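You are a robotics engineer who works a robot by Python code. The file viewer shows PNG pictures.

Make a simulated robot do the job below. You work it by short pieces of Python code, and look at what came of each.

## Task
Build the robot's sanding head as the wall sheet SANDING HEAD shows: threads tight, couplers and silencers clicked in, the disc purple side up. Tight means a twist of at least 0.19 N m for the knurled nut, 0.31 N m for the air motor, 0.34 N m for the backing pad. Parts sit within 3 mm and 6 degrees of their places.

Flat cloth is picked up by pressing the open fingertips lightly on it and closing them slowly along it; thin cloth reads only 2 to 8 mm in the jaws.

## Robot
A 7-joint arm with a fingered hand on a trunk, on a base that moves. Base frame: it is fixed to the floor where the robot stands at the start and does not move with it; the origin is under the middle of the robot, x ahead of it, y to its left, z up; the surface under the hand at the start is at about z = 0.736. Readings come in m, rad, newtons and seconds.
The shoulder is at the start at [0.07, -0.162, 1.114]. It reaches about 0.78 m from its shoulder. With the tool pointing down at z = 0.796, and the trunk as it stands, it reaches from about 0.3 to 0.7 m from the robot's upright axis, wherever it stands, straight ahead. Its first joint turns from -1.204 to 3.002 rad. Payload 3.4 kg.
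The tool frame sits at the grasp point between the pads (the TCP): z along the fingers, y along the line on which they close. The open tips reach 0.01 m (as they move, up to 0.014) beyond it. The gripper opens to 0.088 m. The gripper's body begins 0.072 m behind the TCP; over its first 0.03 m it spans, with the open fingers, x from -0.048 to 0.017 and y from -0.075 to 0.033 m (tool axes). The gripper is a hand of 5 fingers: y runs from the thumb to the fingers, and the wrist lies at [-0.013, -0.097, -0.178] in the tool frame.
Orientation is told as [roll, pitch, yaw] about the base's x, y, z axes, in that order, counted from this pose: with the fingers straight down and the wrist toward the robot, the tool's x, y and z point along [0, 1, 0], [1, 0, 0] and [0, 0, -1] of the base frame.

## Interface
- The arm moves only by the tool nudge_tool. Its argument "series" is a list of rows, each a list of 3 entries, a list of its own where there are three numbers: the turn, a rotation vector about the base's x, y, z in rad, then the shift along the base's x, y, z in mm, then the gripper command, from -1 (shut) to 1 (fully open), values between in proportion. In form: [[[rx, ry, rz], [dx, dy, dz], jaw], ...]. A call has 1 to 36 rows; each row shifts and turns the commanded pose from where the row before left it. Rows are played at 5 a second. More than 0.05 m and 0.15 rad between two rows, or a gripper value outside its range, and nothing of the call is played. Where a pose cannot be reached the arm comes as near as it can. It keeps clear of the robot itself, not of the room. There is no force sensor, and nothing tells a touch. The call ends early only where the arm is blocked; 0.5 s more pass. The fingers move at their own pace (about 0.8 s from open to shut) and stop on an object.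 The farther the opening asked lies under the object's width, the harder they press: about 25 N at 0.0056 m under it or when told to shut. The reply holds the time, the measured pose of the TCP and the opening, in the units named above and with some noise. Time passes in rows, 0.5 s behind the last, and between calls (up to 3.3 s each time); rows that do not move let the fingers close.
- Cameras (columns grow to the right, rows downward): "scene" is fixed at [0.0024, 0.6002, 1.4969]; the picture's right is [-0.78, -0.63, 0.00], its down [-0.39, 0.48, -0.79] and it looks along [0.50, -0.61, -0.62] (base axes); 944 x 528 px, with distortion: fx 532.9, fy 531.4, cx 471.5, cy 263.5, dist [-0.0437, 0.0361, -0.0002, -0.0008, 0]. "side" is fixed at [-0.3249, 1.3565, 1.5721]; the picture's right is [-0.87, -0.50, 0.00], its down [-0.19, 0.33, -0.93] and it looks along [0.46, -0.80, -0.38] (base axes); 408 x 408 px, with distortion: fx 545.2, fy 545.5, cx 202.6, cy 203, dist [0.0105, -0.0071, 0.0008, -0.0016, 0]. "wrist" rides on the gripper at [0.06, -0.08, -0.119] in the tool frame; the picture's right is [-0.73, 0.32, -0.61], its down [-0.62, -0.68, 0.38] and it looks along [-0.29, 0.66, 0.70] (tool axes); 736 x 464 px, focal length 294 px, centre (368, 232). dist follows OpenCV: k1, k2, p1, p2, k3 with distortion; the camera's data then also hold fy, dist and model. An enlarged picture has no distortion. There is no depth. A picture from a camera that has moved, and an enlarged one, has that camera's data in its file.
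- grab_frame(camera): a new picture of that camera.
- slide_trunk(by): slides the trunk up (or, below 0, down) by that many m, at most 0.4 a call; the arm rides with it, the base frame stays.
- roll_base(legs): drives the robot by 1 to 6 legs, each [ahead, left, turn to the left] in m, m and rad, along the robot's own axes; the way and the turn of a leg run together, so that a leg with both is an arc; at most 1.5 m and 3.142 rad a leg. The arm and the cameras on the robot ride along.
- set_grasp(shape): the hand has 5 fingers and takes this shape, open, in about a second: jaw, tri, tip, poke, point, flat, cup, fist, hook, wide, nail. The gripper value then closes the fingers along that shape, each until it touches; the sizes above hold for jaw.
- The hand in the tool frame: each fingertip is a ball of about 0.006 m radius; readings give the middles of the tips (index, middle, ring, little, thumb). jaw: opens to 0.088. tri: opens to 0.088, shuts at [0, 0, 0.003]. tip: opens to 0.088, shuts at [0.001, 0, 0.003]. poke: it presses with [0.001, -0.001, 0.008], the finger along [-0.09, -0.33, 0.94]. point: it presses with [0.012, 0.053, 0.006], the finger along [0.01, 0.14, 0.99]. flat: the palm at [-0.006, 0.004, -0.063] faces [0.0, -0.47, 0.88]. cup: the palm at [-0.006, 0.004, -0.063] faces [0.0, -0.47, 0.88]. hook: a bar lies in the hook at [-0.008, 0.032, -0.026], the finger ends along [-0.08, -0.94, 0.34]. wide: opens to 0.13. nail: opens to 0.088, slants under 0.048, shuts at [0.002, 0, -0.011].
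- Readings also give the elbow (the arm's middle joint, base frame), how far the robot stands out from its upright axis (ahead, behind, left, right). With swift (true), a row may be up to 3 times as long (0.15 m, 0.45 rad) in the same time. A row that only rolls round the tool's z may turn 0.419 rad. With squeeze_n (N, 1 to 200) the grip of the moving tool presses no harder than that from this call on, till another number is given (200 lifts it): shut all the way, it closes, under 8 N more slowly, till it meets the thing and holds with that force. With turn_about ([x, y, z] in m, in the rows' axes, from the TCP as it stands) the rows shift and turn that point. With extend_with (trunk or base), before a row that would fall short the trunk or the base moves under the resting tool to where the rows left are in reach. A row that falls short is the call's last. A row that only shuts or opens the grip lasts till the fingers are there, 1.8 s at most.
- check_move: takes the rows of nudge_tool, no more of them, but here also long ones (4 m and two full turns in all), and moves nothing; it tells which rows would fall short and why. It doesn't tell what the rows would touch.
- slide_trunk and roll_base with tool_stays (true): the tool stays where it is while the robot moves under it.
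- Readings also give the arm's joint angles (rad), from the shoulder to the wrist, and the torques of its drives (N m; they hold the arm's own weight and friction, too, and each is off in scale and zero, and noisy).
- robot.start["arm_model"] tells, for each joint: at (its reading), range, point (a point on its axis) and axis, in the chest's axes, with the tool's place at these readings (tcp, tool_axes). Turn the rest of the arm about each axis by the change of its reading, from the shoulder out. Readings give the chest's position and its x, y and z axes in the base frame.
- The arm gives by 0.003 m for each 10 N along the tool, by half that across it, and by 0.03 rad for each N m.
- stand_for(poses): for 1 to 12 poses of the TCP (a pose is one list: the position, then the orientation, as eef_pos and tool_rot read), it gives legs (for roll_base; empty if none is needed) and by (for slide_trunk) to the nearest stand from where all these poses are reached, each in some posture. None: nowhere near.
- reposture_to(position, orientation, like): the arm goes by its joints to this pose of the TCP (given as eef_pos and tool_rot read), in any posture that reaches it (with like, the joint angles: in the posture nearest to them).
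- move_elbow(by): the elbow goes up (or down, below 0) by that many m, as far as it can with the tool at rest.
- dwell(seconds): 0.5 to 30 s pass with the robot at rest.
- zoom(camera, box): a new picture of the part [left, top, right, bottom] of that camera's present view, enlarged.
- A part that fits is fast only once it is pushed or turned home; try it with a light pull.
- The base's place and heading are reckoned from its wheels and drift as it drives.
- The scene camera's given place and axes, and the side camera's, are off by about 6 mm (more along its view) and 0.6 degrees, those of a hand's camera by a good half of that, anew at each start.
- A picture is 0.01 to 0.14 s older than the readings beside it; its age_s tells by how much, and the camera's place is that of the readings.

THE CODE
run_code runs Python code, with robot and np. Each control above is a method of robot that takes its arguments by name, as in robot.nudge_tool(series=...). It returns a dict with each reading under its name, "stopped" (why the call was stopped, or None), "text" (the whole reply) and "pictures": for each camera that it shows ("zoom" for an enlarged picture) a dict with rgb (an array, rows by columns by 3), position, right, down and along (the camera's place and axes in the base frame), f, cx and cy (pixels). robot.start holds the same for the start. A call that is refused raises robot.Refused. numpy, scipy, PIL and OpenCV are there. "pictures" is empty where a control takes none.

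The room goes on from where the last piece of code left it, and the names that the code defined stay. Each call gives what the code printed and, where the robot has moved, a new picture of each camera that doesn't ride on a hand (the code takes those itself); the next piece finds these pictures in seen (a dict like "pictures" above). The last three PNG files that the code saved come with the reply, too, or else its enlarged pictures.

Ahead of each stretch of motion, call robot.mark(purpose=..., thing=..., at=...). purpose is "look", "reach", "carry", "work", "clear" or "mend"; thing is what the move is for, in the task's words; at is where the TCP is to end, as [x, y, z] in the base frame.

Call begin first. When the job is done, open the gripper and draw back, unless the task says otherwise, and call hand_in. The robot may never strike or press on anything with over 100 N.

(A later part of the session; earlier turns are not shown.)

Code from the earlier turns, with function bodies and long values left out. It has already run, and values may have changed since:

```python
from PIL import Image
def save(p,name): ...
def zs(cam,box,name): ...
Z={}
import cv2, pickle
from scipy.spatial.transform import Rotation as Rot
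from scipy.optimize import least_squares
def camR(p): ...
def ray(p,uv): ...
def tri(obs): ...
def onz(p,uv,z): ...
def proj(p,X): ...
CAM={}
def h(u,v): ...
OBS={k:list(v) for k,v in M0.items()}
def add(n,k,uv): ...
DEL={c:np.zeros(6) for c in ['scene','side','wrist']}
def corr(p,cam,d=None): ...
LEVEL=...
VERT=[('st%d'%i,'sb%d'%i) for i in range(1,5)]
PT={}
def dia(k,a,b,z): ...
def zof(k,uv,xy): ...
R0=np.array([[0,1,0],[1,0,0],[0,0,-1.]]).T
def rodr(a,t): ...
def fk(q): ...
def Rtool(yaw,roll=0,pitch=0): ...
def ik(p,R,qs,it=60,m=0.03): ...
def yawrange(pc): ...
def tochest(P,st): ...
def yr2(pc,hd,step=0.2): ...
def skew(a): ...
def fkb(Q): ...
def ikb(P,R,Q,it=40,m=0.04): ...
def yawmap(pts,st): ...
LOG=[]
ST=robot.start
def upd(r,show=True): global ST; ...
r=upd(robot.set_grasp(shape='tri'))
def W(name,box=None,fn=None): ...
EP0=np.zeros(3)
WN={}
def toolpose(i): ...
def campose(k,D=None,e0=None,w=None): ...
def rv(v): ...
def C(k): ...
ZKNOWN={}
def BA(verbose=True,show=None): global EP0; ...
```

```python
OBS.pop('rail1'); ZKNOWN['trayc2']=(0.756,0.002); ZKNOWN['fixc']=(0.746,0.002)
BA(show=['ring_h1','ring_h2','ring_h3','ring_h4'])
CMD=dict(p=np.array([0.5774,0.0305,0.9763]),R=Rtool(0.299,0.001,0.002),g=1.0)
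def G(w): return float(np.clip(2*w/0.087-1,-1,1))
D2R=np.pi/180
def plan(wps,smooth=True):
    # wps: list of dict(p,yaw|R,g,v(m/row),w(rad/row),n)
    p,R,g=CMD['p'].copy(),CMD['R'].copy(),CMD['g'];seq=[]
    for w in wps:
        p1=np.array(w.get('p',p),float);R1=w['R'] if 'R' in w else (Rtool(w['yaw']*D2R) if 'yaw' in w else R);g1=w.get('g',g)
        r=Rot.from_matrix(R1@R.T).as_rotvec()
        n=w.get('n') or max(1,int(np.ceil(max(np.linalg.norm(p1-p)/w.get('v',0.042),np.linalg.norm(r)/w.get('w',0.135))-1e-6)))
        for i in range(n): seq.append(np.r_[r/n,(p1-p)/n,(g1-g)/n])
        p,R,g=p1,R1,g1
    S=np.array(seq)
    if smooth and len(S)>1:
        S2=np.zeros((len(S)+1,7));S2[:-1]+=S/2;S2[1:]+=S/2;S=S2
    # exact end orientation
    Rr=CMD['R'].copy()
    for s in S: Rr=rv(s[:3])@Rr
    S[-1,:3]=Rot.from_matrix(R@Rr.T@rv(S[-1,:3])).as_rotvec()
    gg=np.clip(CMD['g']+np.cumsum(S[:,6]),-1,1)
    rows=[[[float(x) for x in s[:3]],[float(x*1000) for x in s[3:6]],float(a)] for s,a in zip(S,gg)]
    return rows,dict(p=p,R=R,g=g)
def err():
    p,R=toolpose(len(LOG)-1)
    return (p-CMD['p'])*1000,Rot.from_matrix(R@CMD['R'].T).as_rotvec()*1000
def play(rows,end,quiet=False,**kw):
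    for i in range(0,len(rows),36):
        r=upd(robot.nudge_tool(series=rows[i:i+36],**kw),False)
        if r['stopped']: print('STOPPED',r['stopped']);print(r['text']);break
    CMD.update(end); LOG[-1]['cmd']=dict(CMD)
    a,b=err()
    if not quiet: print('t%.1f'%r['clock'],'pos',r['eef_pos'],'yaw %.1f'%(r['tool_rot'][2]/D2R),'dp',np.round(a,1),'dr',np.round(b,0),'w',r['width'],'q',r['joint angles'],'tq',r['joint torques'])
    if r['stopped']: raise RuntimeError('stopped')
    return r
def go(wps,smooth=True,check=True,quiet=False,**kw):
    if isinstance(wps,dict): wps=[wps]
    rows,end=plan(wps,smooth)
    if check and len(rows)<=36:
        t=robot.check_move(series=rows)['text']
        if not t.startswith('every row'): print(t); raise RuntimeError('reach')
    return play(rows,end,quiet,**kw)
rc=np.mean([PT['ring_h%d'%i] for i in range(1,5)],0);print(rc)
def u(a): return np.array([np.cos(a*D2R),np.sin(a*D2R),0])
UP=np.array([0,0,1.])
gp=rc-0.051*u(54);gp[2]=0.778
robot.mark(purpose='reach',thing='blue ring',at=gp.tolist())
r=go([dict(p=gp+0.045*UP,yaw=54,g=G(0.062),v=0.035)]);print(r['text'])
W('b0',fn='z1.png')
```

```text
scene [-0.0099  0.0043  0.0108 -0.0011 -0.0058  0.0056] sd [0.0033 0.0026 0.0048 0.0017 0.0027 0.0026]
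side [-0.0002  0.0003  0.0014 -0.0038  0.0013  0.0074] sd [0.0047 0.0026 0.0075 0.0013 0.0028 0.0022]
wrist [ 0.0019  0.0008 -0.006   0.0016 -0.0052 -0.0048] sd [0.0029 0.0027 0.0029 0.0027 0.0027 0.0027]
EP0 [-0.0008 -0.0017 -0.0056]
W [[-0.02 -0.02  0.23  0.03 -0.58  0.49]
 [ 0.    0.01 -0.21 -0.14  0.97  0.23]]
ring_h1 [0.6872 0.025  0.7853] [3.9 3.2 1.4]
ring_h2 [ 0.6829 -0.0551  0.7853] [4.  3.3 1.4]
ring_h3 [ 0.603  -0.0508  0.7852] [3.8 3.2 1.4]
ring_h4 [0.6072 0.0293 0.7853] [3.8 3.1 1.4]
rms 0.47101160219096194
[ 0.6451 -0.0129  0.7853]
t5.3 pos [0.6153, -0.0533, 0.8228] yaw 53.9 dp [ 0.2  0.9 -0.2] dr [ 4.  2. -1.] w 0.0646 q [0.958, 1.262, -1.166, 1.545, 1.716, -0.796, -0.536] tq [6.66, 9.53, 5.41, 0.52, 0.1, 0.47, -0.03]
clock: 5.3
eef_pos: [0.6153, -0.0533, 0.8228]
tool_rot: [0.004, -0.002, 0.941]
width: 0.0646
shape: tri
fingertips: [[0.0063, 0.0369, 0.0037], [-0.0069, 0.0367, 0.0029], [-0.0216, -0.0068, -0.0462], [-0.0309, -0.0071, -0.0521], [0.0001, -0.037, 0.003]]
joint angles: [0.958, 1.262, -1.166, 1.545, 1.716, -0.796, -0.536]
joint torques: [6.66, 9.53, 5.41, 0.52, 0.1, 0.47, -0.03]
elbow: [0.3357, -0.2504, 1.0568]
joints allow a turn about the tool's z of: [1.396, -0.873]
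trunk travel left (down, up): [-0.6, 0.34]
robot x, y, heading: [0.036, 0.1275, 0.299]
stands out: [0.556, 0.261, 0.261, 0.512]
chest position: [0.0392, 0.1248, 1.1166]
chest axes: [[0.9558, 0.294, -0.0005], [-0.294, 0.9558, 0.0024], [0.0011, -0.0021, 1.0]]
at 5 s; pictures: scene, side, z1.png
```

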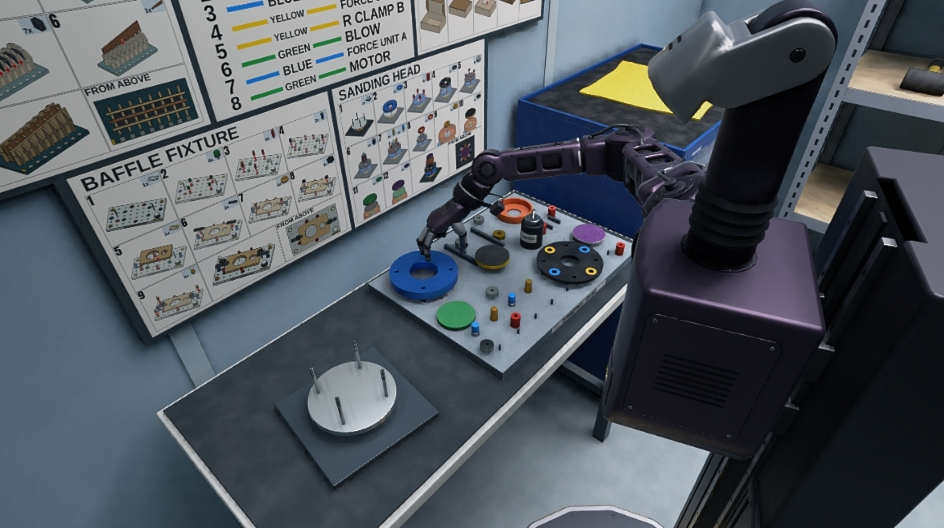

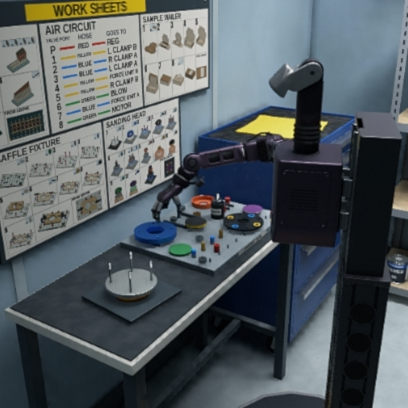

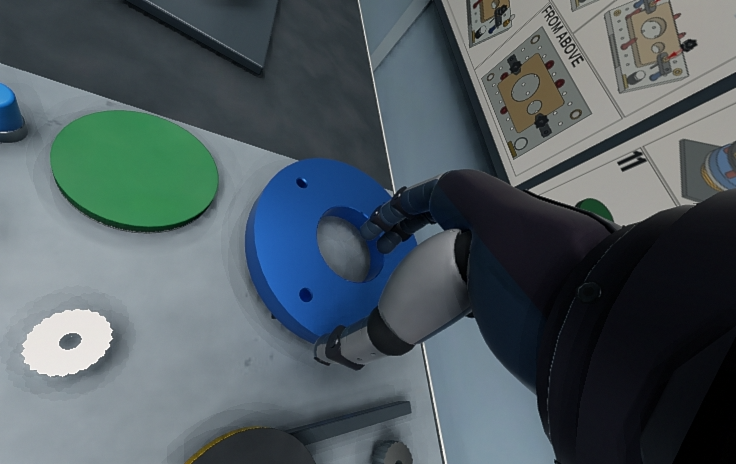

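```python
from scipy.ndimage import map_coordinates, gaussian_filter
def Wat(name,X,hw=62,fn=None,cam='wrist'):
    if cam=='wrist':
        W('_f'); uv=np.atleast_2d(proj(C('_f'),X)); sz=(736,464)
    else:
        p=dict(robot.grab_frame(camera=cam)['pictures'][cam]); Z['_s']=p;CAM['_s']=cam; uv=np.atleast_2d(proj(C('_s'),X)); sz=p['rgb'].shape[1::-1]
    c=(uv.max(0)+uv.min(0))/2; ex=(uv.max(0)-uv.min(0))/2
    hw=max(hw,ex[0]+12,(ex[1]+12)*sz[0]/sz[1]); hw=min(hw,sz[0]/2); hh=hw*sz[1]/sz[0]
    c=np.clip(c,[hw,hh],[sz[0]-hw,sz[1]-hh]); box=[int(round(b)) for b in [c[0]-hw,c[1]-hh,c[0]+hw,c[1]+hh]]
    if cam=='wrist': return W(name,box,fn)
    p=dict(robot.zoom(camera=cam,box=box)['pictures']['zoom']);Z[name]=p;CAM[name]=cam
    if fn: save(p,fn)
    return p
def basis(n):
    n=np.array(n,float);n/=np.linalg.norm(n);a=np.array([1.,0,0]);a=a-n*(a@n);a/=np.linalg.norm(a);return a,np.cross(n,a)
def circ(c,r,n=UP,ang=None):
    ang=np.linspace(0,360,73) if ang is None else ang;a,b=basis(n)
    return np.array(c)+r*(np.outer(np.cos(ang*D2R),a)+np.outer(np.sin(ang*D2R),b))
def edges(k,P,Q,S,sign=0):
    # P points, Q points a bit outward; returns found pixel, normal, strength
    cam=C(k);p=Z[k]
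    if '_g' not in p: p['_g']=gaussian_filter(np.sqrt(p['rgb'].astype(np.float32)*255),(0.8,0.8,0))
    a=proj(cam,P);t=np.gradient(a,axis=0);nn=np.c_[t[:,1],-t[:,0]];nn/=np.linalg.norm(nn,axis=1)[:,None]+1e-9
    nn*=np.sign(((proj(cam,Q)-a)*nn).sum(1))[:,None]
    s=np.arange(-S-1,S+1.01,0.5);xy=a[:,None]+s[None,:,None]*nn[:,None]
    pr=np.stack([map_coordinates(p['_g'][...,c],[xy[...,1],xy[...,0]],order=1,mode='nearest') for c in range(3)],-1)
    d=pr[:,2:]-pr[:,:-2];g=np.linalg.norm(d,axis=2);s=s[1:-1]
    if sign: g=g*(sign*d.sum(2)>0)
    j=np.argmax((g*np.exp(-0.5*(s/(S*0.9))**2))[:,1:-1],1)+1;i=np.arange(len(a))
    den=g[i,j-1]-2*g[i,j]+g[i,j+1];off=np.clip(np.where(den<-1e-6,0.5*(g[i,j-1]-g[i,j+1])/np.minimum(den,-1e-6),0),-1,1)
    f=a+(s[j]+0.5*off)[:,None]*nn;H,Wd=p['rgb'].shape[:2]
    ok=(f[:,0]>2)&(f[:,0]<Wd-3)&(f[:,1]>2)&(f[:,1]<H-3)&(g[i,j]>2.5)
    return f,nn,ok
def fitc(k,c,r,n=UP,S=(12,6,3),ang=None,freer=True,sign=0):
    c=np.array(c,float);ang=np.arange(0,360,4.) if ang is None else np.array(ang,float);cam=C(k);a,b=basis(n)
    for s in S:
        f,nn,ok=edges(k,circ(c,r,n,ang),circ(c,r*1.02,n,ang),s,sign)
        def res(x): return ((proj(cam,circ(c+(x[0]*a+x[1]*b)*1e-3,r+(x[2]*1e-3 if freer else 0),n,ang))-f)*nn).sum(1)[ok]
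        so=least_squares(res,np.zeros(3),loss='cauchy',f_scale=max(0.6,s/6));x=so.x*1e-3
        c=c+x[0]*a+x[1]*b;r+=x[2]*freer
    e=so.fun;return c,r,float((np.abs(e)<1).sum()/len(ang))
def draw(k,circles=(),pts=(),fn='z1.png',lines=(),scale=1):
    im=Z[k]['rgb'].copy();cam=C(k)
    for cc in circles:
        uv=proj(cam,circ(*cc))
        for q in uv[::1]: cv2.circle(im,(int(round(q[0]*8)),int(round(q[1]*8))),6,(255,255,0),-1,cv2.LINE_AA,3)
    for X in pts:
        q=proj(cam,X);cv2.drawMarker(im,(int(round(q[0])),int(round(q[1]))),(255,0,255),cv2.MARKER_CROSS,9,1)
    for A,B in lines:
        a=proj(cam,A);b=proj(cam,B);cv2.line(im,tuple(int(round(x*8)) for x in a),tuple(int(round(x*8)) for x in b),(0,255,0),1,cv2.LINE_AA,3)
    if fn: Image.fromarray(im).save(fn)
    return im
def mosaic(ims,fn='z1.png',cols=2):
    h=max(i.shape[0] for i in ims);w=max(i.shape[1] for i in ims);rows=-(-len(ims)//cols);M=np.zeros((rows*h,cols*w,3),np.uint8)
    for j,i in enumerate(ims): M[j//cols*h:j//cols*h+i.shape[0],j%cols*w:j%cols*w+i.shape[1]]=i
    Image.fromarray(M).save(fn)
ims=[]
for n,r_ in [('ring_h4',.004),('ring_h3',.004),('nutC',.0028),('nutA',.0028)]:
    k='b_'+n;Wat(k,PT[n]);c,rr,q=fitc(k,PT[n],r_,S=(20,10,5,3));print(n,(c-PT[n])*1000,rr,q,proj(C(k),c));ims.append(draw(k,[(c,rr)],[PT[n]],None))
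mosaic(ims,'z1.png')
Wat('b_fix',PT['fixc3'],fn='z2.png');print(proj(C('b_fix'),PT['fixc3']))
```

```text
ring_h4 [-0.2672  0.8283  0.    ] 0.003668321707393013 1.0 [363.6761 225.9727]
ring_h3 [0.1786 1.1393 0.    ] 0.004502109482498025 1.0 [368.3265 218.6761]
nutC [-0.3311  0.802   0.    ] 0.0033710317238070412 1.0 [364.3424 220.8472]
nutA [0.5259 0.7124 0.    ] 0.003393039757059477 0.35555555555555557 [372.2339 478.5617]
[369.0091 230.6832]
at 5 s; pictures: z1.png, z2.png
```

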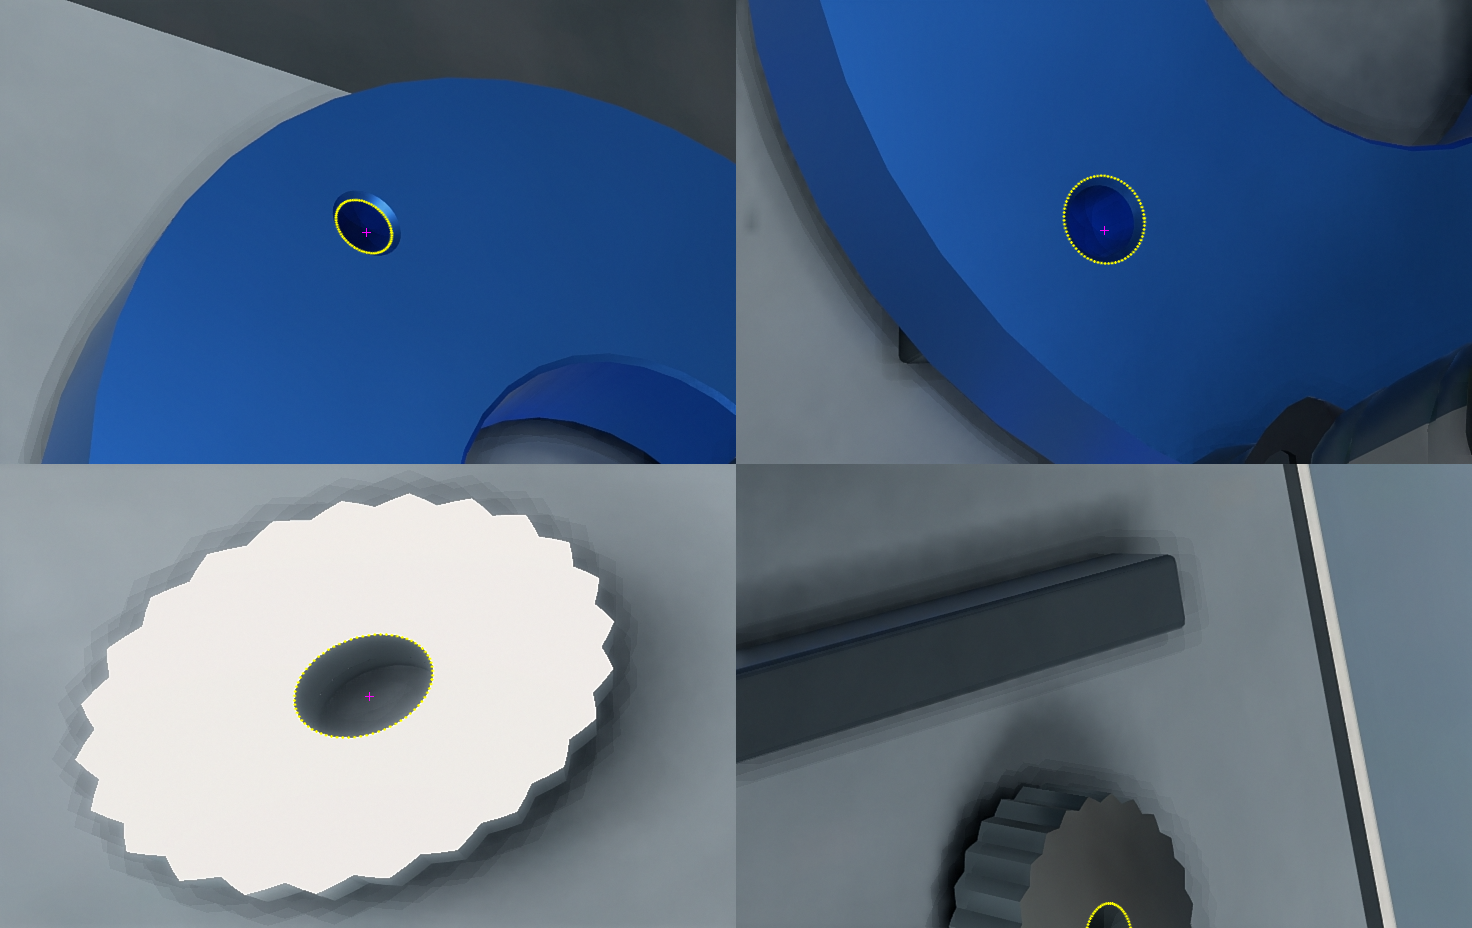

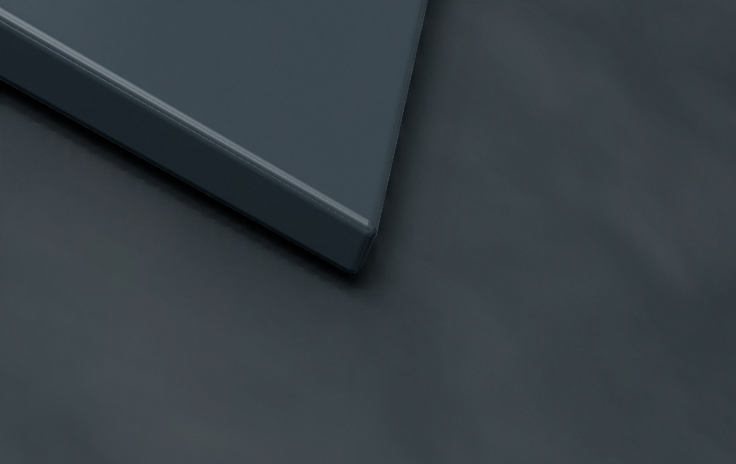

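```python
add('ring_h4','b_ring_h4',(366.5,222.5));add('ring_h3','b_ring_h3',(368.3,218.7));add('nutC','b_nutC',(364.3,220.8));add('fixc3','b_fix',(373,229))
BA(show=['ring_h1','ring_h2','ring_h3','ring_h4','st1','st2','st3','st4'])
rc=np.mean([PT['ring_h%d'%i] for i in range(1,5)],0);print(rc)
gp=rc-0.051*u(54);gp[2]=rc[2]-0.0075
r=go([dict(p=gp,v=0.018)])
r=go([dict(g=-1,n=1)],smooth=False,check=False);print(r['fingertips'])
def ringshots(tag,pts,hw=62):
    ims=[]
    for i,X in enumerate(pts):
        k='%s_%d'%(tag,i);Wat(k,X,hw);ims.append(draw(k,[],[X],None))
    return ims
W('c0',fn='z1.png')
mosaic(ringshots('c',[PT['ring_h4'],PT['ring_h3']]),'z2.png')
```

```text
scene [-0.009   0.0038  0.0127 -0.0017 -0.0061  0.0063] sd [0.0029 0.0019 0.0036 0.0014 0.0023 0.0023]
side [ 0.      0.0001  0.0045 -0.004   0.0014  0.0079] sd [0.0046 0.0023 0.0058 0.0011 0.0023 0.0021]
wrist [ 0.0009  0.0014 -0.0058  0.0021 -0.0049 -0.004 ] sd [0.0012 0.0012 0.0015 0.0022 0.0024 0.0024]
EP0 [-0.0011 -0.001  -0.0059]
W [[-0.02 -0.01  0.33  0.21 -0.58  0.39]
 [ 0.    0.01 -0.22 -0.54  0.78 -0.51]
 [ 0.01 -0.   -0.07  0.22  0.17  0.84]]
ring_h1 [0.686  0.0253 0.7856] [1.  0.9 1.4]
ring_h2 [ 0.6817 -0.0546  0.7855] [1.  1.  1.4]
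ring_h3 [ 0.602  -0.0501  0.7854] [1.  1.  1.4]
ring_h4 [0.6061 0.0297 0.7855] [0.9 0.9 1.4]
st1 [0.5631 0.3286 0.8477] [1.3 1.2 1.4]
st2 [0.5494 0.2498 0.8477] [1.2 1.1 1.4]
st3 [0.4706 0.2637 0.8478] [1.3 1.3 1.4]
st4 [0.4843 0.3424 0.8478] [1.4 1.4 1.4]
rms 0.482666582913228
[ 0.6439 -0.0124  0.7855]
t6.3 pos [0.614, -0.0523, 0.7783] yaw 54.1 dp [0.  1.4 0.3] dr [3. 1. 2.] w 0.0646 q [0.869, 1.215, -1.178, 1.478, 1.73, -0.705, -0.607] tq [6.06, 9.57, 5.18, 0.72, 0.1, 0.49, -0.05]
t8.4 pos [0.6144, -0.0519, 0.7793] yaw 53.9 dp [0.4 1.8 1.3] dr [ 2.  1. -2.] w 0.0334 q [0.869, 1.215, -1.18, 1.478, 1.726, -0.703, -0.606] tq [6.65, 10.35, 5.35, 0.65, 0.28, 0.28, -0.11]
[[0.0066, 0.023, 0.0027], [-0.0067, 0.0231, 0.0032], [-0.0213, -0.0056, -0.0505], [-0.0305, -0.0069, -0.0549], [-0.0005, -0.0253, 0.0025]]
at 8 s; pictures: scene, side, z1.png, z2.png
```

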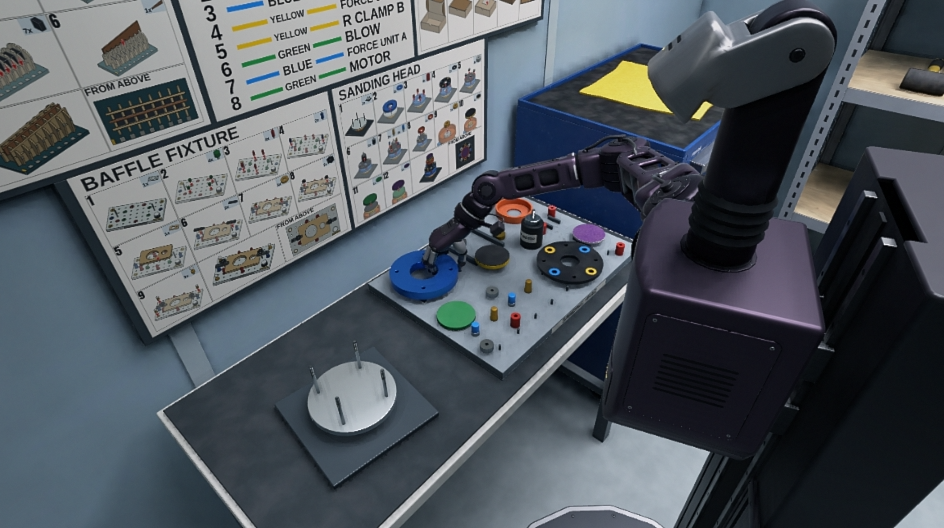

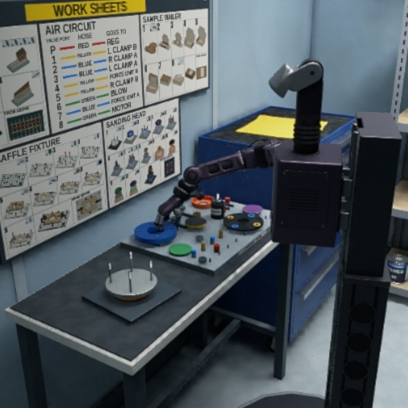

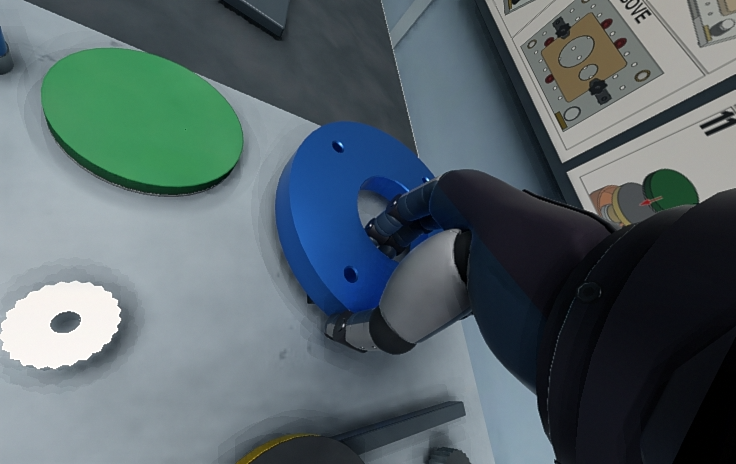

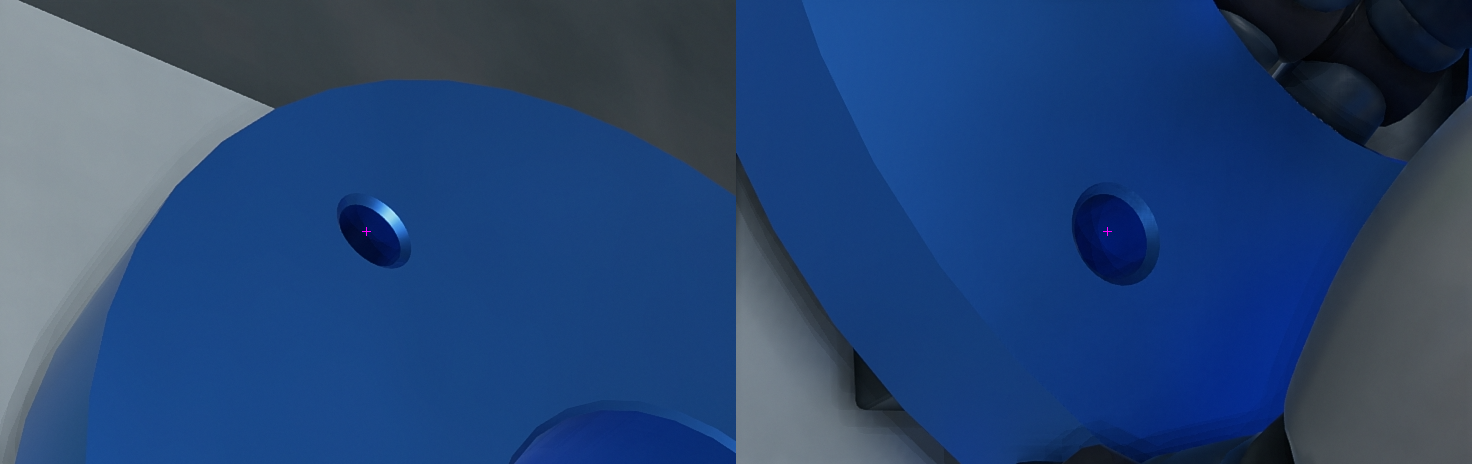

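```python
def fitpose(keys,model,p,R,S=(10,5,3),free=(1,1,1,1,1,1),prior=None):
    # model: list of (centre_local, r, angles(deg, local), keys or None)
    p=np.array(p,float);R=R.copy();free=np.array(free,bool)
    loc=[(np.array(c)+r*np.c_[np.cos(np.array(a)*D2R),np.sin(np.array(a)*D2R),0*np.array(a)],np.array(c,float),ks) for c,r,a,ks in model]
    cams={k:C(k) for k in keys}
    for s in S:
        E=[]
        for L,c,ks in loc:
            for k in (ks or keys):
                P=p+L@R.T;Q=p+(c+(L-c)*1.02)@R.T;f,nn,ok=edges(k,P,Q,s)
                if ok.any(): E.append((k,L[ok],f[ok],nn[ok]))
        def res(x):
            y=np.zeros(6);y[free]=x;R2=rv(y[3:]*1e-2)@R;p2=p+y[:3]*1e-3
            return np.concatenate([((np.atleast_2d(proj(cams[k],p2+L@R2.T))-f)*nn).sum(1) for k,L,f,nn in E])
        so=least_squares(res,np.zeros(free.sum()),loss='cauchy',f_scale=max(0.6,s/6));y=np.zeros(6);y[free]=so.x
        R=rv(y[3:]*1e-2)@R;p=p+y[:3]*1e-3
    return p,R,float((np.abs(so.fun)<1).mean()),len(so.fun)
def drawm(k,model,p,R,fn=None):
    im=Z[k]['rgb'].copy();cam=C(k)
    for c,r,a,ks in model:
        a=np.array(a);L=np.array(c)+r*np.c_[np.cos(a*D2R),np.sin(a*D2R),0*a]
        for q in np.atleast_2d(proj(cam,p+L@R.T)):
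            if abs(q).max()<5000: cv2.circle(im,(int(round(q[0]*8)),int(round(q[1]*8))),7,(255,255,0),-1,cv2.LINE_AA,3)
    if fn: Image.fromarray(im).save(fn)
    return im
def Rz(d): return rodr(UP,d*D2R)
def rpy(R): return np.round(Rot.from_matrix(R).as_euler('xyz')/D2R,2)
h4=onz(C('c_0'),(374,230.5),rc[2]);h3=onz(C('c_1'),(380,233.5),rc[2]);print(h4,h3,np.linalg.norm(h4-h3))
Wat('c_r',circ(rc,0.07,UP,np.arange(20,230,10)))
print(fitc('c_r',rc,0.0715,ang=np.arange(30,230,2),S=(8,4,2)))
print(fitc('c_r',rc,0.0305,ang=np.arange(20,160,2),S=(6,4,2)))
BC=0.0566
A360=np.arange(0,360,8)
RING=[((0,0,0),0.0715,np.arange(35,232,2),None),(BC*u(135),0.0045,A360,None),(BC*u(225),0.0045,A360,None)]
rp,rR,q,n=fitpose(['c_r','c_0','c_1'],RING,rc,Rz(-3.1),free=(1,1,0,0,0,1));print(rp,rpy(rR),q,n)
print([ (a,rpy(b),c) for a,b,c,d in [fitpose(['c_r','c_0','c_1'],RING,rp,rR,S=(3,2))]])
drawm('c_r',RING,rp,rR,'z1.png')
```

```text
[0.6071 0.0302 0.7855] [ 0.6028 -0.0504  0.7855] 0.08062656578942946
(array([ 0.6448, -0.012 ,  0.7855]), np.float64(0.07205545950533479), 0.91)
(array([ 0.6437, -0.0132,  0.7855]), np.float64(0.03023407399061441), 0.6)
[ 0.6443 -0.0117  0.7855] [ 0.    0.   -2.03] 0.6870967741935484 310
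[(array([ 0.6446, -0.0114,  0.7851]), array([ 0.22, -0.19, -1.83]), 0.8020477815699659)]
at 8 s; pictures: z1.png
```

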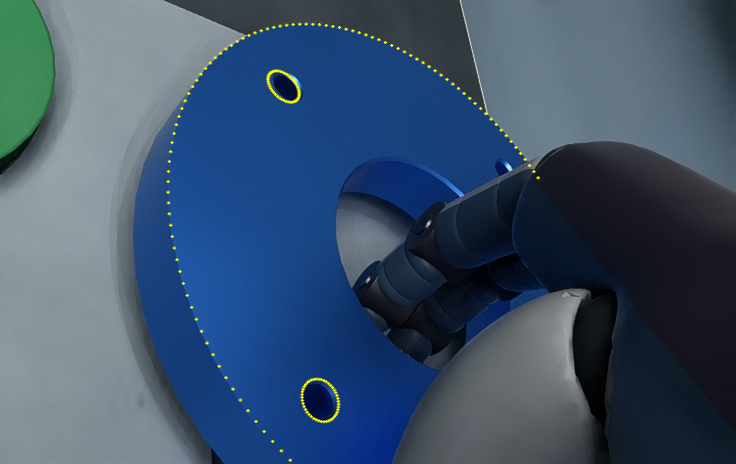

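```python
BC=0.057
RING=[((0,0,0),0.072,np.arange(35,232,2),None),(BC*u(135),0.0045,A360,None),(BC*u(225),0.0045,A360,None)]
rp,rR,q,n=fitpose(['c_r','c_0','c_1'],RING,rp,rR,S=(4,2));print(rp,rpy(rR),q)
def tool():
    s=len(LOG)-1;p,R=toolpose(s);w=WN.get(s,np.zeros(6));return p+w[:3],rv(w[3:])@R
def tohand(p,R):
    tp,tR=tool();return tR.T@(p-tp),tR.T@R
def fromhand(h):
    tp,tR=tool();return tp+tR@h[0],tR@h[1]
HP=tohand(rp,rR);print(HP[0])
robot.mark(purpose='carry',thing='blue ring',at=[0.482,0.259,0.80])
r=go([dict(p=CMD['p']+0.045*UP,v=0.015)]);print(r['fingertips'])
def measure_ring(tag):
    global HP
    p,R=fromhand(HP)
    Wat(tag+'r',p+circ((0,0,0),0.07,UP,np.arange(20,230,10))@R.T);p,R,q,n=fitpose([tag+'r'],RING,p,R,S=(20,12,6,3))
    Wat(tag+'0',p+R@(BC*u(135)));Wat(tag+'1',p+R@(BC*u(225)))
    p,R,q,n=fitpose([tag+'r',tag+'0',tag+'1'],RING,p,R,S=(5,3,2));HP=tohand(p,R);print('ring',p,rpy(R),q,'hand',HP[0])
    mosaic([drawm(tag+s,RING,p,R) for s in 'r01'],'z1.png');return p,R
rp,rR=measure_ring('d')
```

```text
[ 0.6454 -0.011   0.7845] [ 0.17 -0.15 -1.93] 0.8120805369127517
[-0.0009  0.0513 -0.0051]
t9.7 pos [0.6147, -0.0521, 0.8239] yaw 54.0 dp [0.7 1.6 0.9] dr [-4.  5. -0.] w 0.0317 q [1.016, 1.274, -1.23, 1.562, 1.719, -0.792, -0.518] tq [7.76, 9.21, 8.07, 0.44, 0.5, 1.11, -0.07]
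[[0.0066, 0.023, 0.0027], [-0.0072, 0.0233, 0.0039], [-0.0211, -0.0042, -0.055], [-0.0313, -0.005, -0.0593], [-0.0001, -0.0261, 0.0022]]
ring [ 0.64   -0.0179  0.8333] [-10.37  -1.43  -6.22] 0.6951871657754011 hand [-0.0003  0.0425 -0.0097]
at 10 s; pictures: scene, side, z1.png
```

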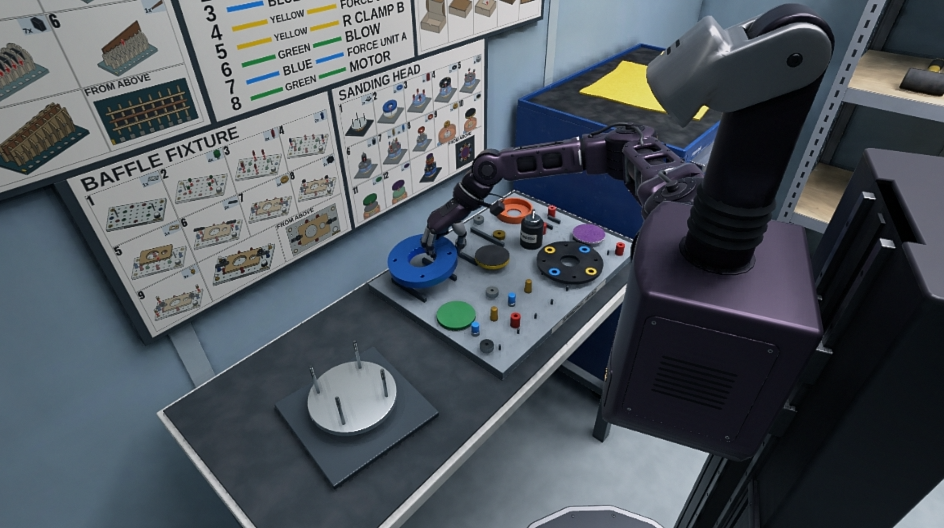

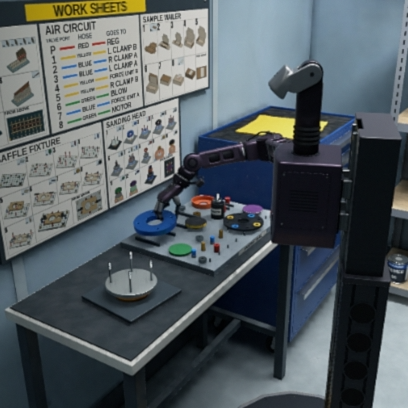

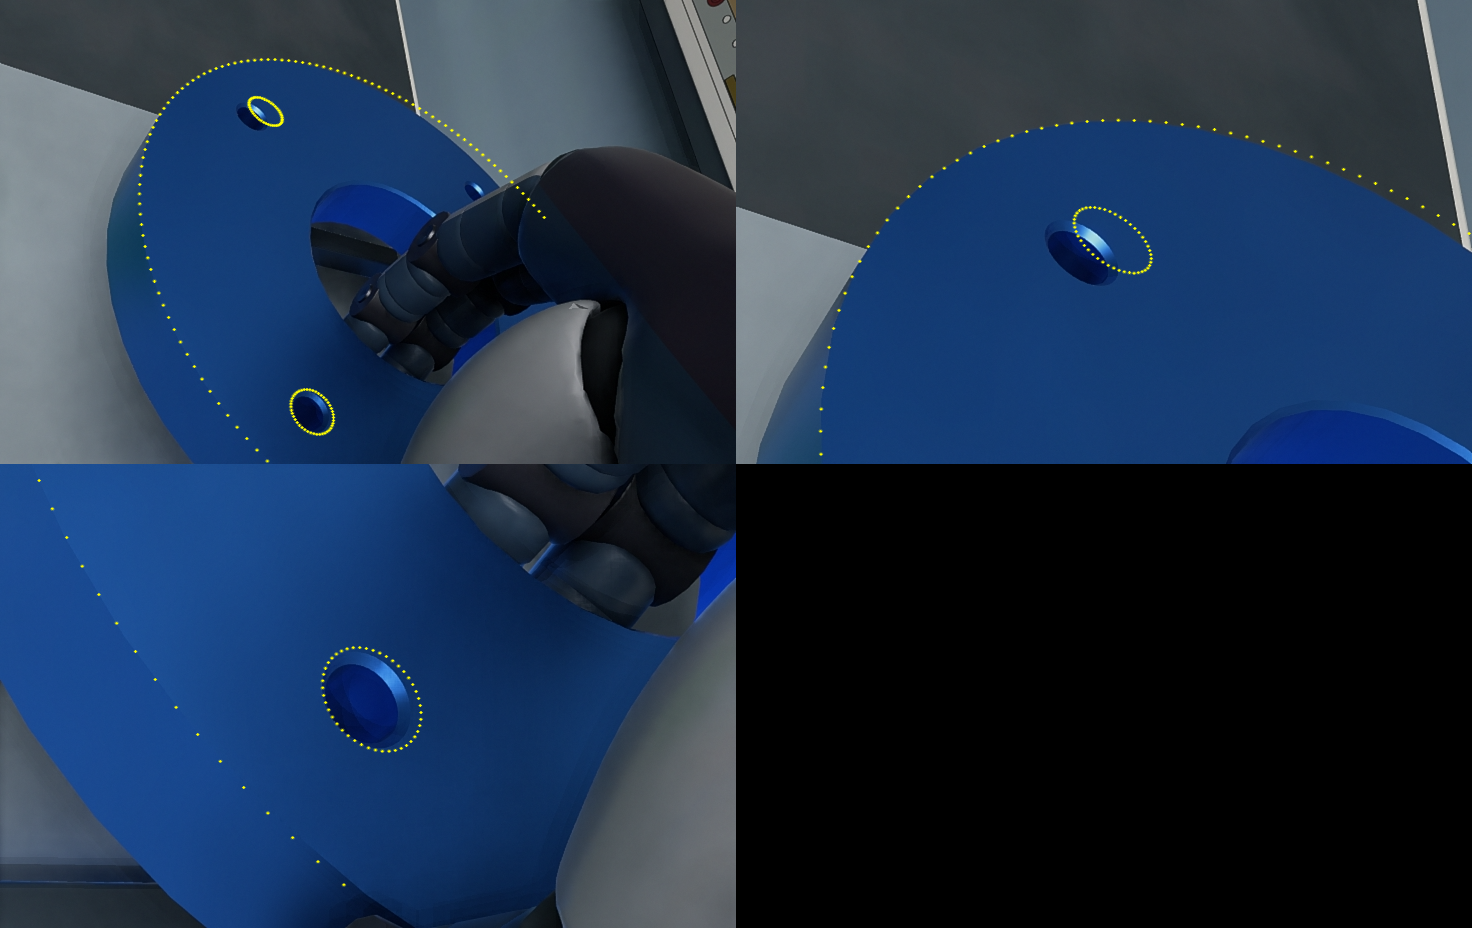

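```python
def pnp(obs,p,R,wp=0):
    cams={k:C(k) for k,_,_ in obs}
    def res(x): return np.r_[np.concatenate([proj(cams[k],p+x[:3]*1e-3+rv(x[3:]*1e-2)@R@np.array(L))-uv for k,L,uv in obs]),wp*x]
    s=least_squares(res,np.zeros(6));return p+s.x[:3]*1e-3,rv(s.x[3:]*1e-2)@R,np.abs(s.fun).max()
p,R,e=pnp([('dr',BC*u(135),(252,116)),('dr',BC*u(225),(311,412)),('dr',BC*u(45),(474,189))],np.array([0.6454,-0.011,0.826]),Rz(-2),0.01);print(p,rpy(R),e)
RING=RING+[((0,0,0),0.0309,np.arange(10,150,3),None)]
p,R,q,n=fitpose(['dr','d0','d1'],RING,p,R,S=(5,3,2));HP=tohand(p,R);print('ring',p,rpy(R),q,'hand',HP[0])
rp,rR=p,R
Wat('ds',p,70,cam='scene')
RINGALL=[((0,0,0),0.072,np.arange(0,360,4),None)]+[(BC*u(a),0.0045,np.arange(0,360,30),None) for a in (45,135,225,315)]+[((0,0,-.02),0.072,np.arange(0,360,4),None)]
mosaic([drawm('d'+s,RING,p,R) for s in 'r01'],'z1.png');drawm('ds',RINGALL,p,R,'z2.png');
```

```text
[ 0.6455 -0.0103  0.8217] [-7.47  0.25 -1.42] 0.13017029184664666
ring [ 0.6439 -0.0117  0.8236] [-8.45  0.22 -2.25] 0.7754569190600522 hand [0.0002 0.0499 0.    ]
at 10 s; pictures: z1.png, z2.png
```

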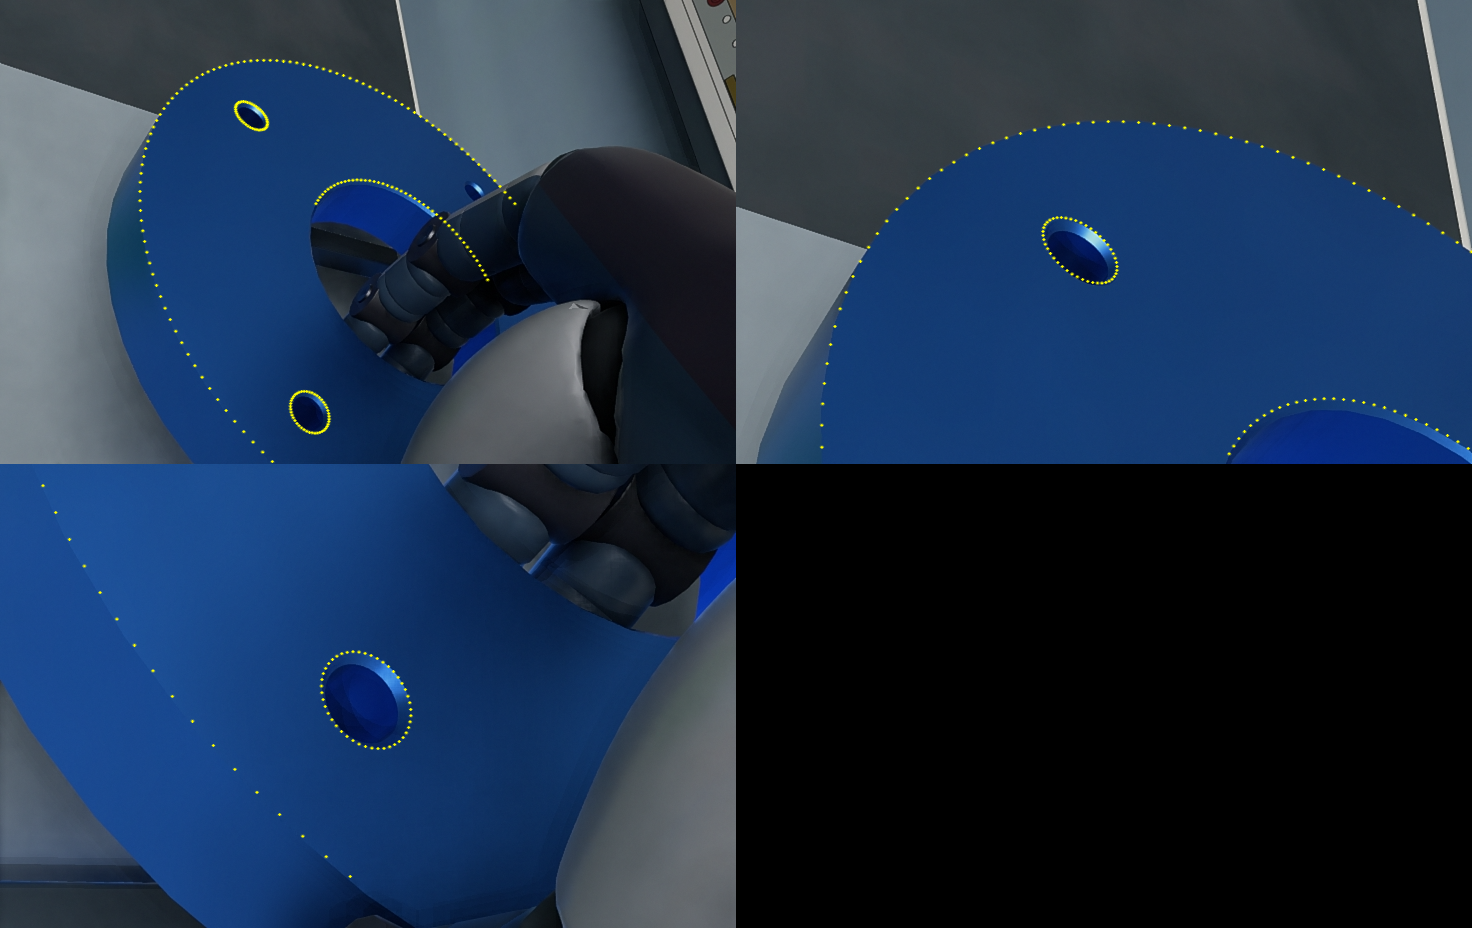

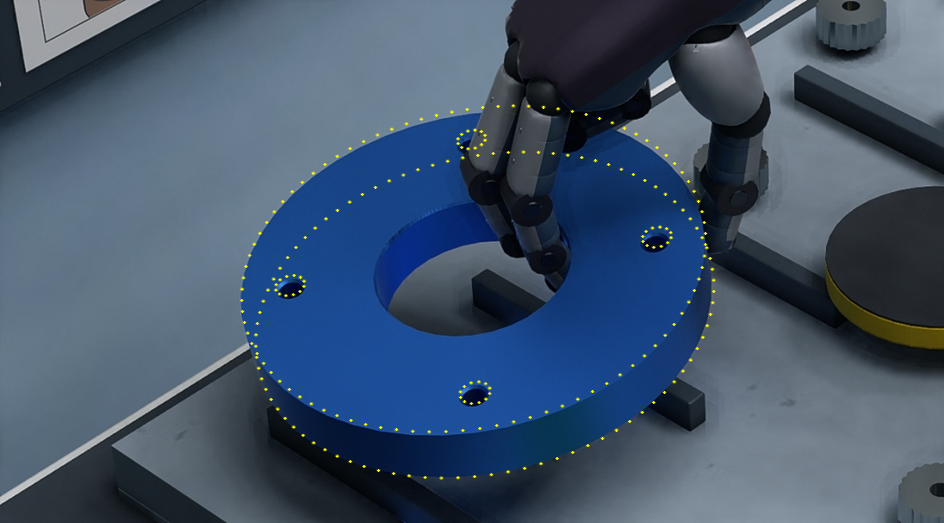

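```python
DIST=[(a+str(i),a+str(i%4+1),0.08061) for a in ('st','sb','ring_h','pl_h') for i in range(1,5)]
import inspect
_old=least_squares
def BA(verbose=True,show=None):
    global EP0
    names=[n for n in OBS if len(OBS[n])>=2]
    keys=sorted({k for n in names for k,_ in OBS[n]})
    sts=sorted({Z[k].get('st',-1) for k in keys if CAM[k]=='wrist'})
    X0=np.array([PT[n] if n in PT else tri([(C(k),uv) for k,uv in OBS[n]])[0] for n in names])
    cams=['scene','side','wrist']
    x0=np.r_[np.concatenate([DEL[c] for c in cams]),EP0,np.concatenate([WN.get(s,np.zeros(6)) for s in sts]),X0.ravel()]
    o=21+6*len(sts)
    ob=[(i,keys.index(k),uv) for i,n in enumerate(names) for k,uv in OBS[n]]
    oi=np.array([a[0] for a in ob]);ok=np.array([a[1] for a in ob]);ouv=np.array([a[2] for a in ob],float)
    F=np.array([Z[k]['f'] for k in keys])[ok];CC=np.array([[Z[k]['cx'],Z[k]['cy']] for k in keys])[ok]
    def res(x,detail=False):
        D={c:x[6*i:6*i+6] for i,c in enumerate(cams)};e0=x[18:21];Wn=x[21:o].reshape(-1,6);PP=x[o:].reshape(-1,3);P=dict(zip(names,PP))
        memo={};cp=[]
        for k in keys:
            kk=(CAM[k],Z[k].get('st',-1))
            if kk not in memo: memo[kk]=campose(k,D[CAM[k]],e0,Wn[sts.index(kk[1])] if CAM[k]=='wrist' else None)
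            cp.append(memo[kk])
        O=np.array([a for a,b in cp])[ok];R=np.array([b for a,b in cp])[ok]
        c=np.einsum('ni,nij->nj',PP[oi]-O,R);e=c[:,:2]/c[:,2:]*F[:,None]+CC-ouv
        if detail: return e
        sg=np.sqrt(0.7**2+(F*0.0001/c[:,2])**2)
        r=[(e/sg[:,None]).ravel()]
        for cm in cams:
            s=(0.006,0.0105) if cm!='wrist' else (0.003,0.005)
            r+=[D[cm][:3]/np.array([s[0],s[0],s[0]*1.5]),D[cm][3:]/s[1]]
        r+=[e0/np.array([.004,.004,.006]),(Wn[:,:3]/0.0003).ravel(),(Wn[:,3:]/0.0017).ravel()]
        for L in LEVEL:
            zz=np.array([P[n][2] for n in L if n in P])
            if len(zz): r.append((zz-zz.mean())/0.0002)
        for a,b in VERT:
            if a in P and b in P: r.append((P[a]-P[b])[:2]/0.0002)
        for n,(z,s) in ZKNOWN.items():
            if n in P: r.append([(P[n][2]-z)/s])
        r.append([(np.linalg.norm(P[a]-P[b])-d)/0.0002 for a,b,d in DIST if a in P and b in P])
        return np.concatenate(r)
    s=least_squares(res,x0,loss='soft_l1',f_scale=2,x_scale=1e-3,max_nfev=25)
    for i,c in enumerate(cams): DEL[c]=s.x[6*i:6*i+6].copy()
    EP0=s.x[18:21].copy(); WN.update(dict(zip(sts,s.x[21:o].reshape(-1,6))))
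    PT.update(dict(zip(names,s.x[o:].reshape(-1,3))))
    sd=np.sqrt(np.diag(np.linalg.inv(s.jac.T@s.jac)))
    if verbose:
        for i,c in enumerate(cams): print(c,DEL[c],'sd',sd[6*i:6*i+6])
        print('EP0',EP0); print('W',np.round(s.x[21:o].reshape(-1,6)*1000,2)[-5:])
        for i,n in enumerate(names):
            if show is None or n in show: print(n,PT[n],np.round(sd[o+3*i:o+3*i+3]*1000,1))
        e=res(s.x,True); print('rms',np.sqrt((e**2).sum(1).mean()))
        for (i,k,uv),ee in zip(ob,e):
            if np.linalg.norm(ee)>2.5: print('  big',names[i],keys[k],ee)
# the lifted ring's holes, seen by both cameras, tie the scene camera to the hand's
add('dh4','d0',(344.5,250.5));add('dh4','ds',(474.5,395.5));add('dh3','d1',(366,236));add('dh3','ds',(655.5,240));add('dh1','dr',(474,189));add('dh1','ds',(291,288.5))
DIST+=[('dh4','dh3',.08061),('dh4','dh1',.08061)]
BA(show=['st1','st2','st3','st4','sb1','dh1','dh3','dh4','trayc2'])
p,R,q,n=fitpose(['dr','d0','d1'],RING,rp,rR,S=(8,5,3,2));HP=tohand(p,R);print('ring',p,rpy(R),q,'hand',HP[0])
def fixframe():
    S=np.array([PT['st%d'%i] for i in (1,2,3,4)]);c=S.mean(0);a=[(np.arctan2(*(s-c)[1::-1])/D2R-45+45)%90-45 for s in S];return c,np.mean(a)
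FC,FA=fixframe();print(FC,FA)
def toolfor(p,R,h=None):
    h=HP if h is None else h;tR=R@h[1].T;return p-tR@h[0],tR
tp,tR=toolfor(np.r_[FC[:2],FC[2]+0.04],Rz(FA));print(tp,rpy(tR@R0.T))
```

```text
scene [-0.0085  0.0037  0.0047 -0.0025 -0.0078  0.0072] sd [0.0028 0.0018 0.0019 0.0014 0.0022 0.0022]
side [ 0.0004 -0.0005 -0.0086 -0.0045  0.0008  0.0085] sd [0.0046 0.0023 0.0028 0.0011 0.0023 0.002 ]
wrist [ 0.0004  0.001  -0.0074  0.0022 -0.0041 -0.0038] sd [0.0011 0.0012 0.0013 0.0022 0.0023 0.0024]
EP0 [-0.0022 -0.0029 -0.0057]
W [[-0.02 -0.03  0.65  0.97 -1.11  0.43]
 [ 0.02  0.06 -0.02 -0.11  0.41 -0.22]
 [ 0.26 -0.06 -0.16 -0.23 -0.35  0.45]
 [-0.28  0.02 -0.27 -0.92  0.16 -0.02]]
st1 [0.5626 0.3308 0.8478] [1.3 1.  1.4]
st2 [0.5488 0.2515 0.8478] [1.1 1.  1.4]
st3 [0.4694 0.2654 0.8479] [1.1 1.1 1.4]
st4 [0.4832 0.3448 0.8479] [1.3 1.1 1.4]
sb1 [0.5627 0.331  0.7835] [1.3 1.  1.4]
trayc2 [0.7323 0.0682 0.7553] [1.1 1.  1.4]
dh4 [0.6044 0.0306 0.8174] [0.9 1.  1.4]
dh3 [ 0.6019 -0.0494  0.8285] [0.9 1.  1.4]
dh1 [0.6848 0.0281 0.8174] [0.9 1.  1.4]
rms 0.5323743102386654
ring [ 0.6423 -0.0117  0.8244] [-8.49  0.18 -2.28] 0.762402088772846 hand [ 0.0012  0.049  -0.0011]
[0.516  0.2981 0.8478] -9.922296934623247
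[0.4831 0.2624 0.8809] [ 4.68 -6.76 46.06]
at 10 s; pictures: none, as the robot has not moved
```

```python
def slerp(Ra,Rb,t): return rv(t*Rot.from_matrix(Rb@Ra.T).as_rotvec())@Ra
mid=CMD['p']+np.array([-0.03,0.06,0.06])
r=go([dict(p=mid,R=slerp(CMD['R'],tR,0.5),v=0.025),dict(p=tp+[0.01,-0.03,0.005],R=tR,v=0.034),dict(p=tp,v=0.016)]);print(r['fingertips'])
rp,rR=measure_ring('e')
W('e_all',fn='z2.png')
Wat('es',FC,75,cam='scene');drawm('es',RINGALL,rp,rR,'z3.png');
```

```text
t13.4 pos [0.482, 0.2634, 0.8824] yaw 46.3 dp [-1.1  1.   1.5] dr [ 0. -3.  4.] w 0.031 q [1.08, 0.658, -1.25, 2.164, 0.693, -1.25, 0.953] tq [9.33, 1.4, 7.41, 1.92, -0.75, 1.2, -0.05]
[[0.0054, 0.023, 0.0036], [-0.0072, 0.0233, 0.0039], [-0.0211, -0.0042, -0.055], [-0.0313, -0.005, -0.0593], [-0.0001, -0.0261, 0.0022]]
ring [0.5145 0.3013 0.888 ] [-1.19 -0.47 -9.06] 0.7694369973190348 hand [0.0027 0.0501 0.0006]
at 13 s; pictures: scene, side, z1.png, z2.png, z3.png
```

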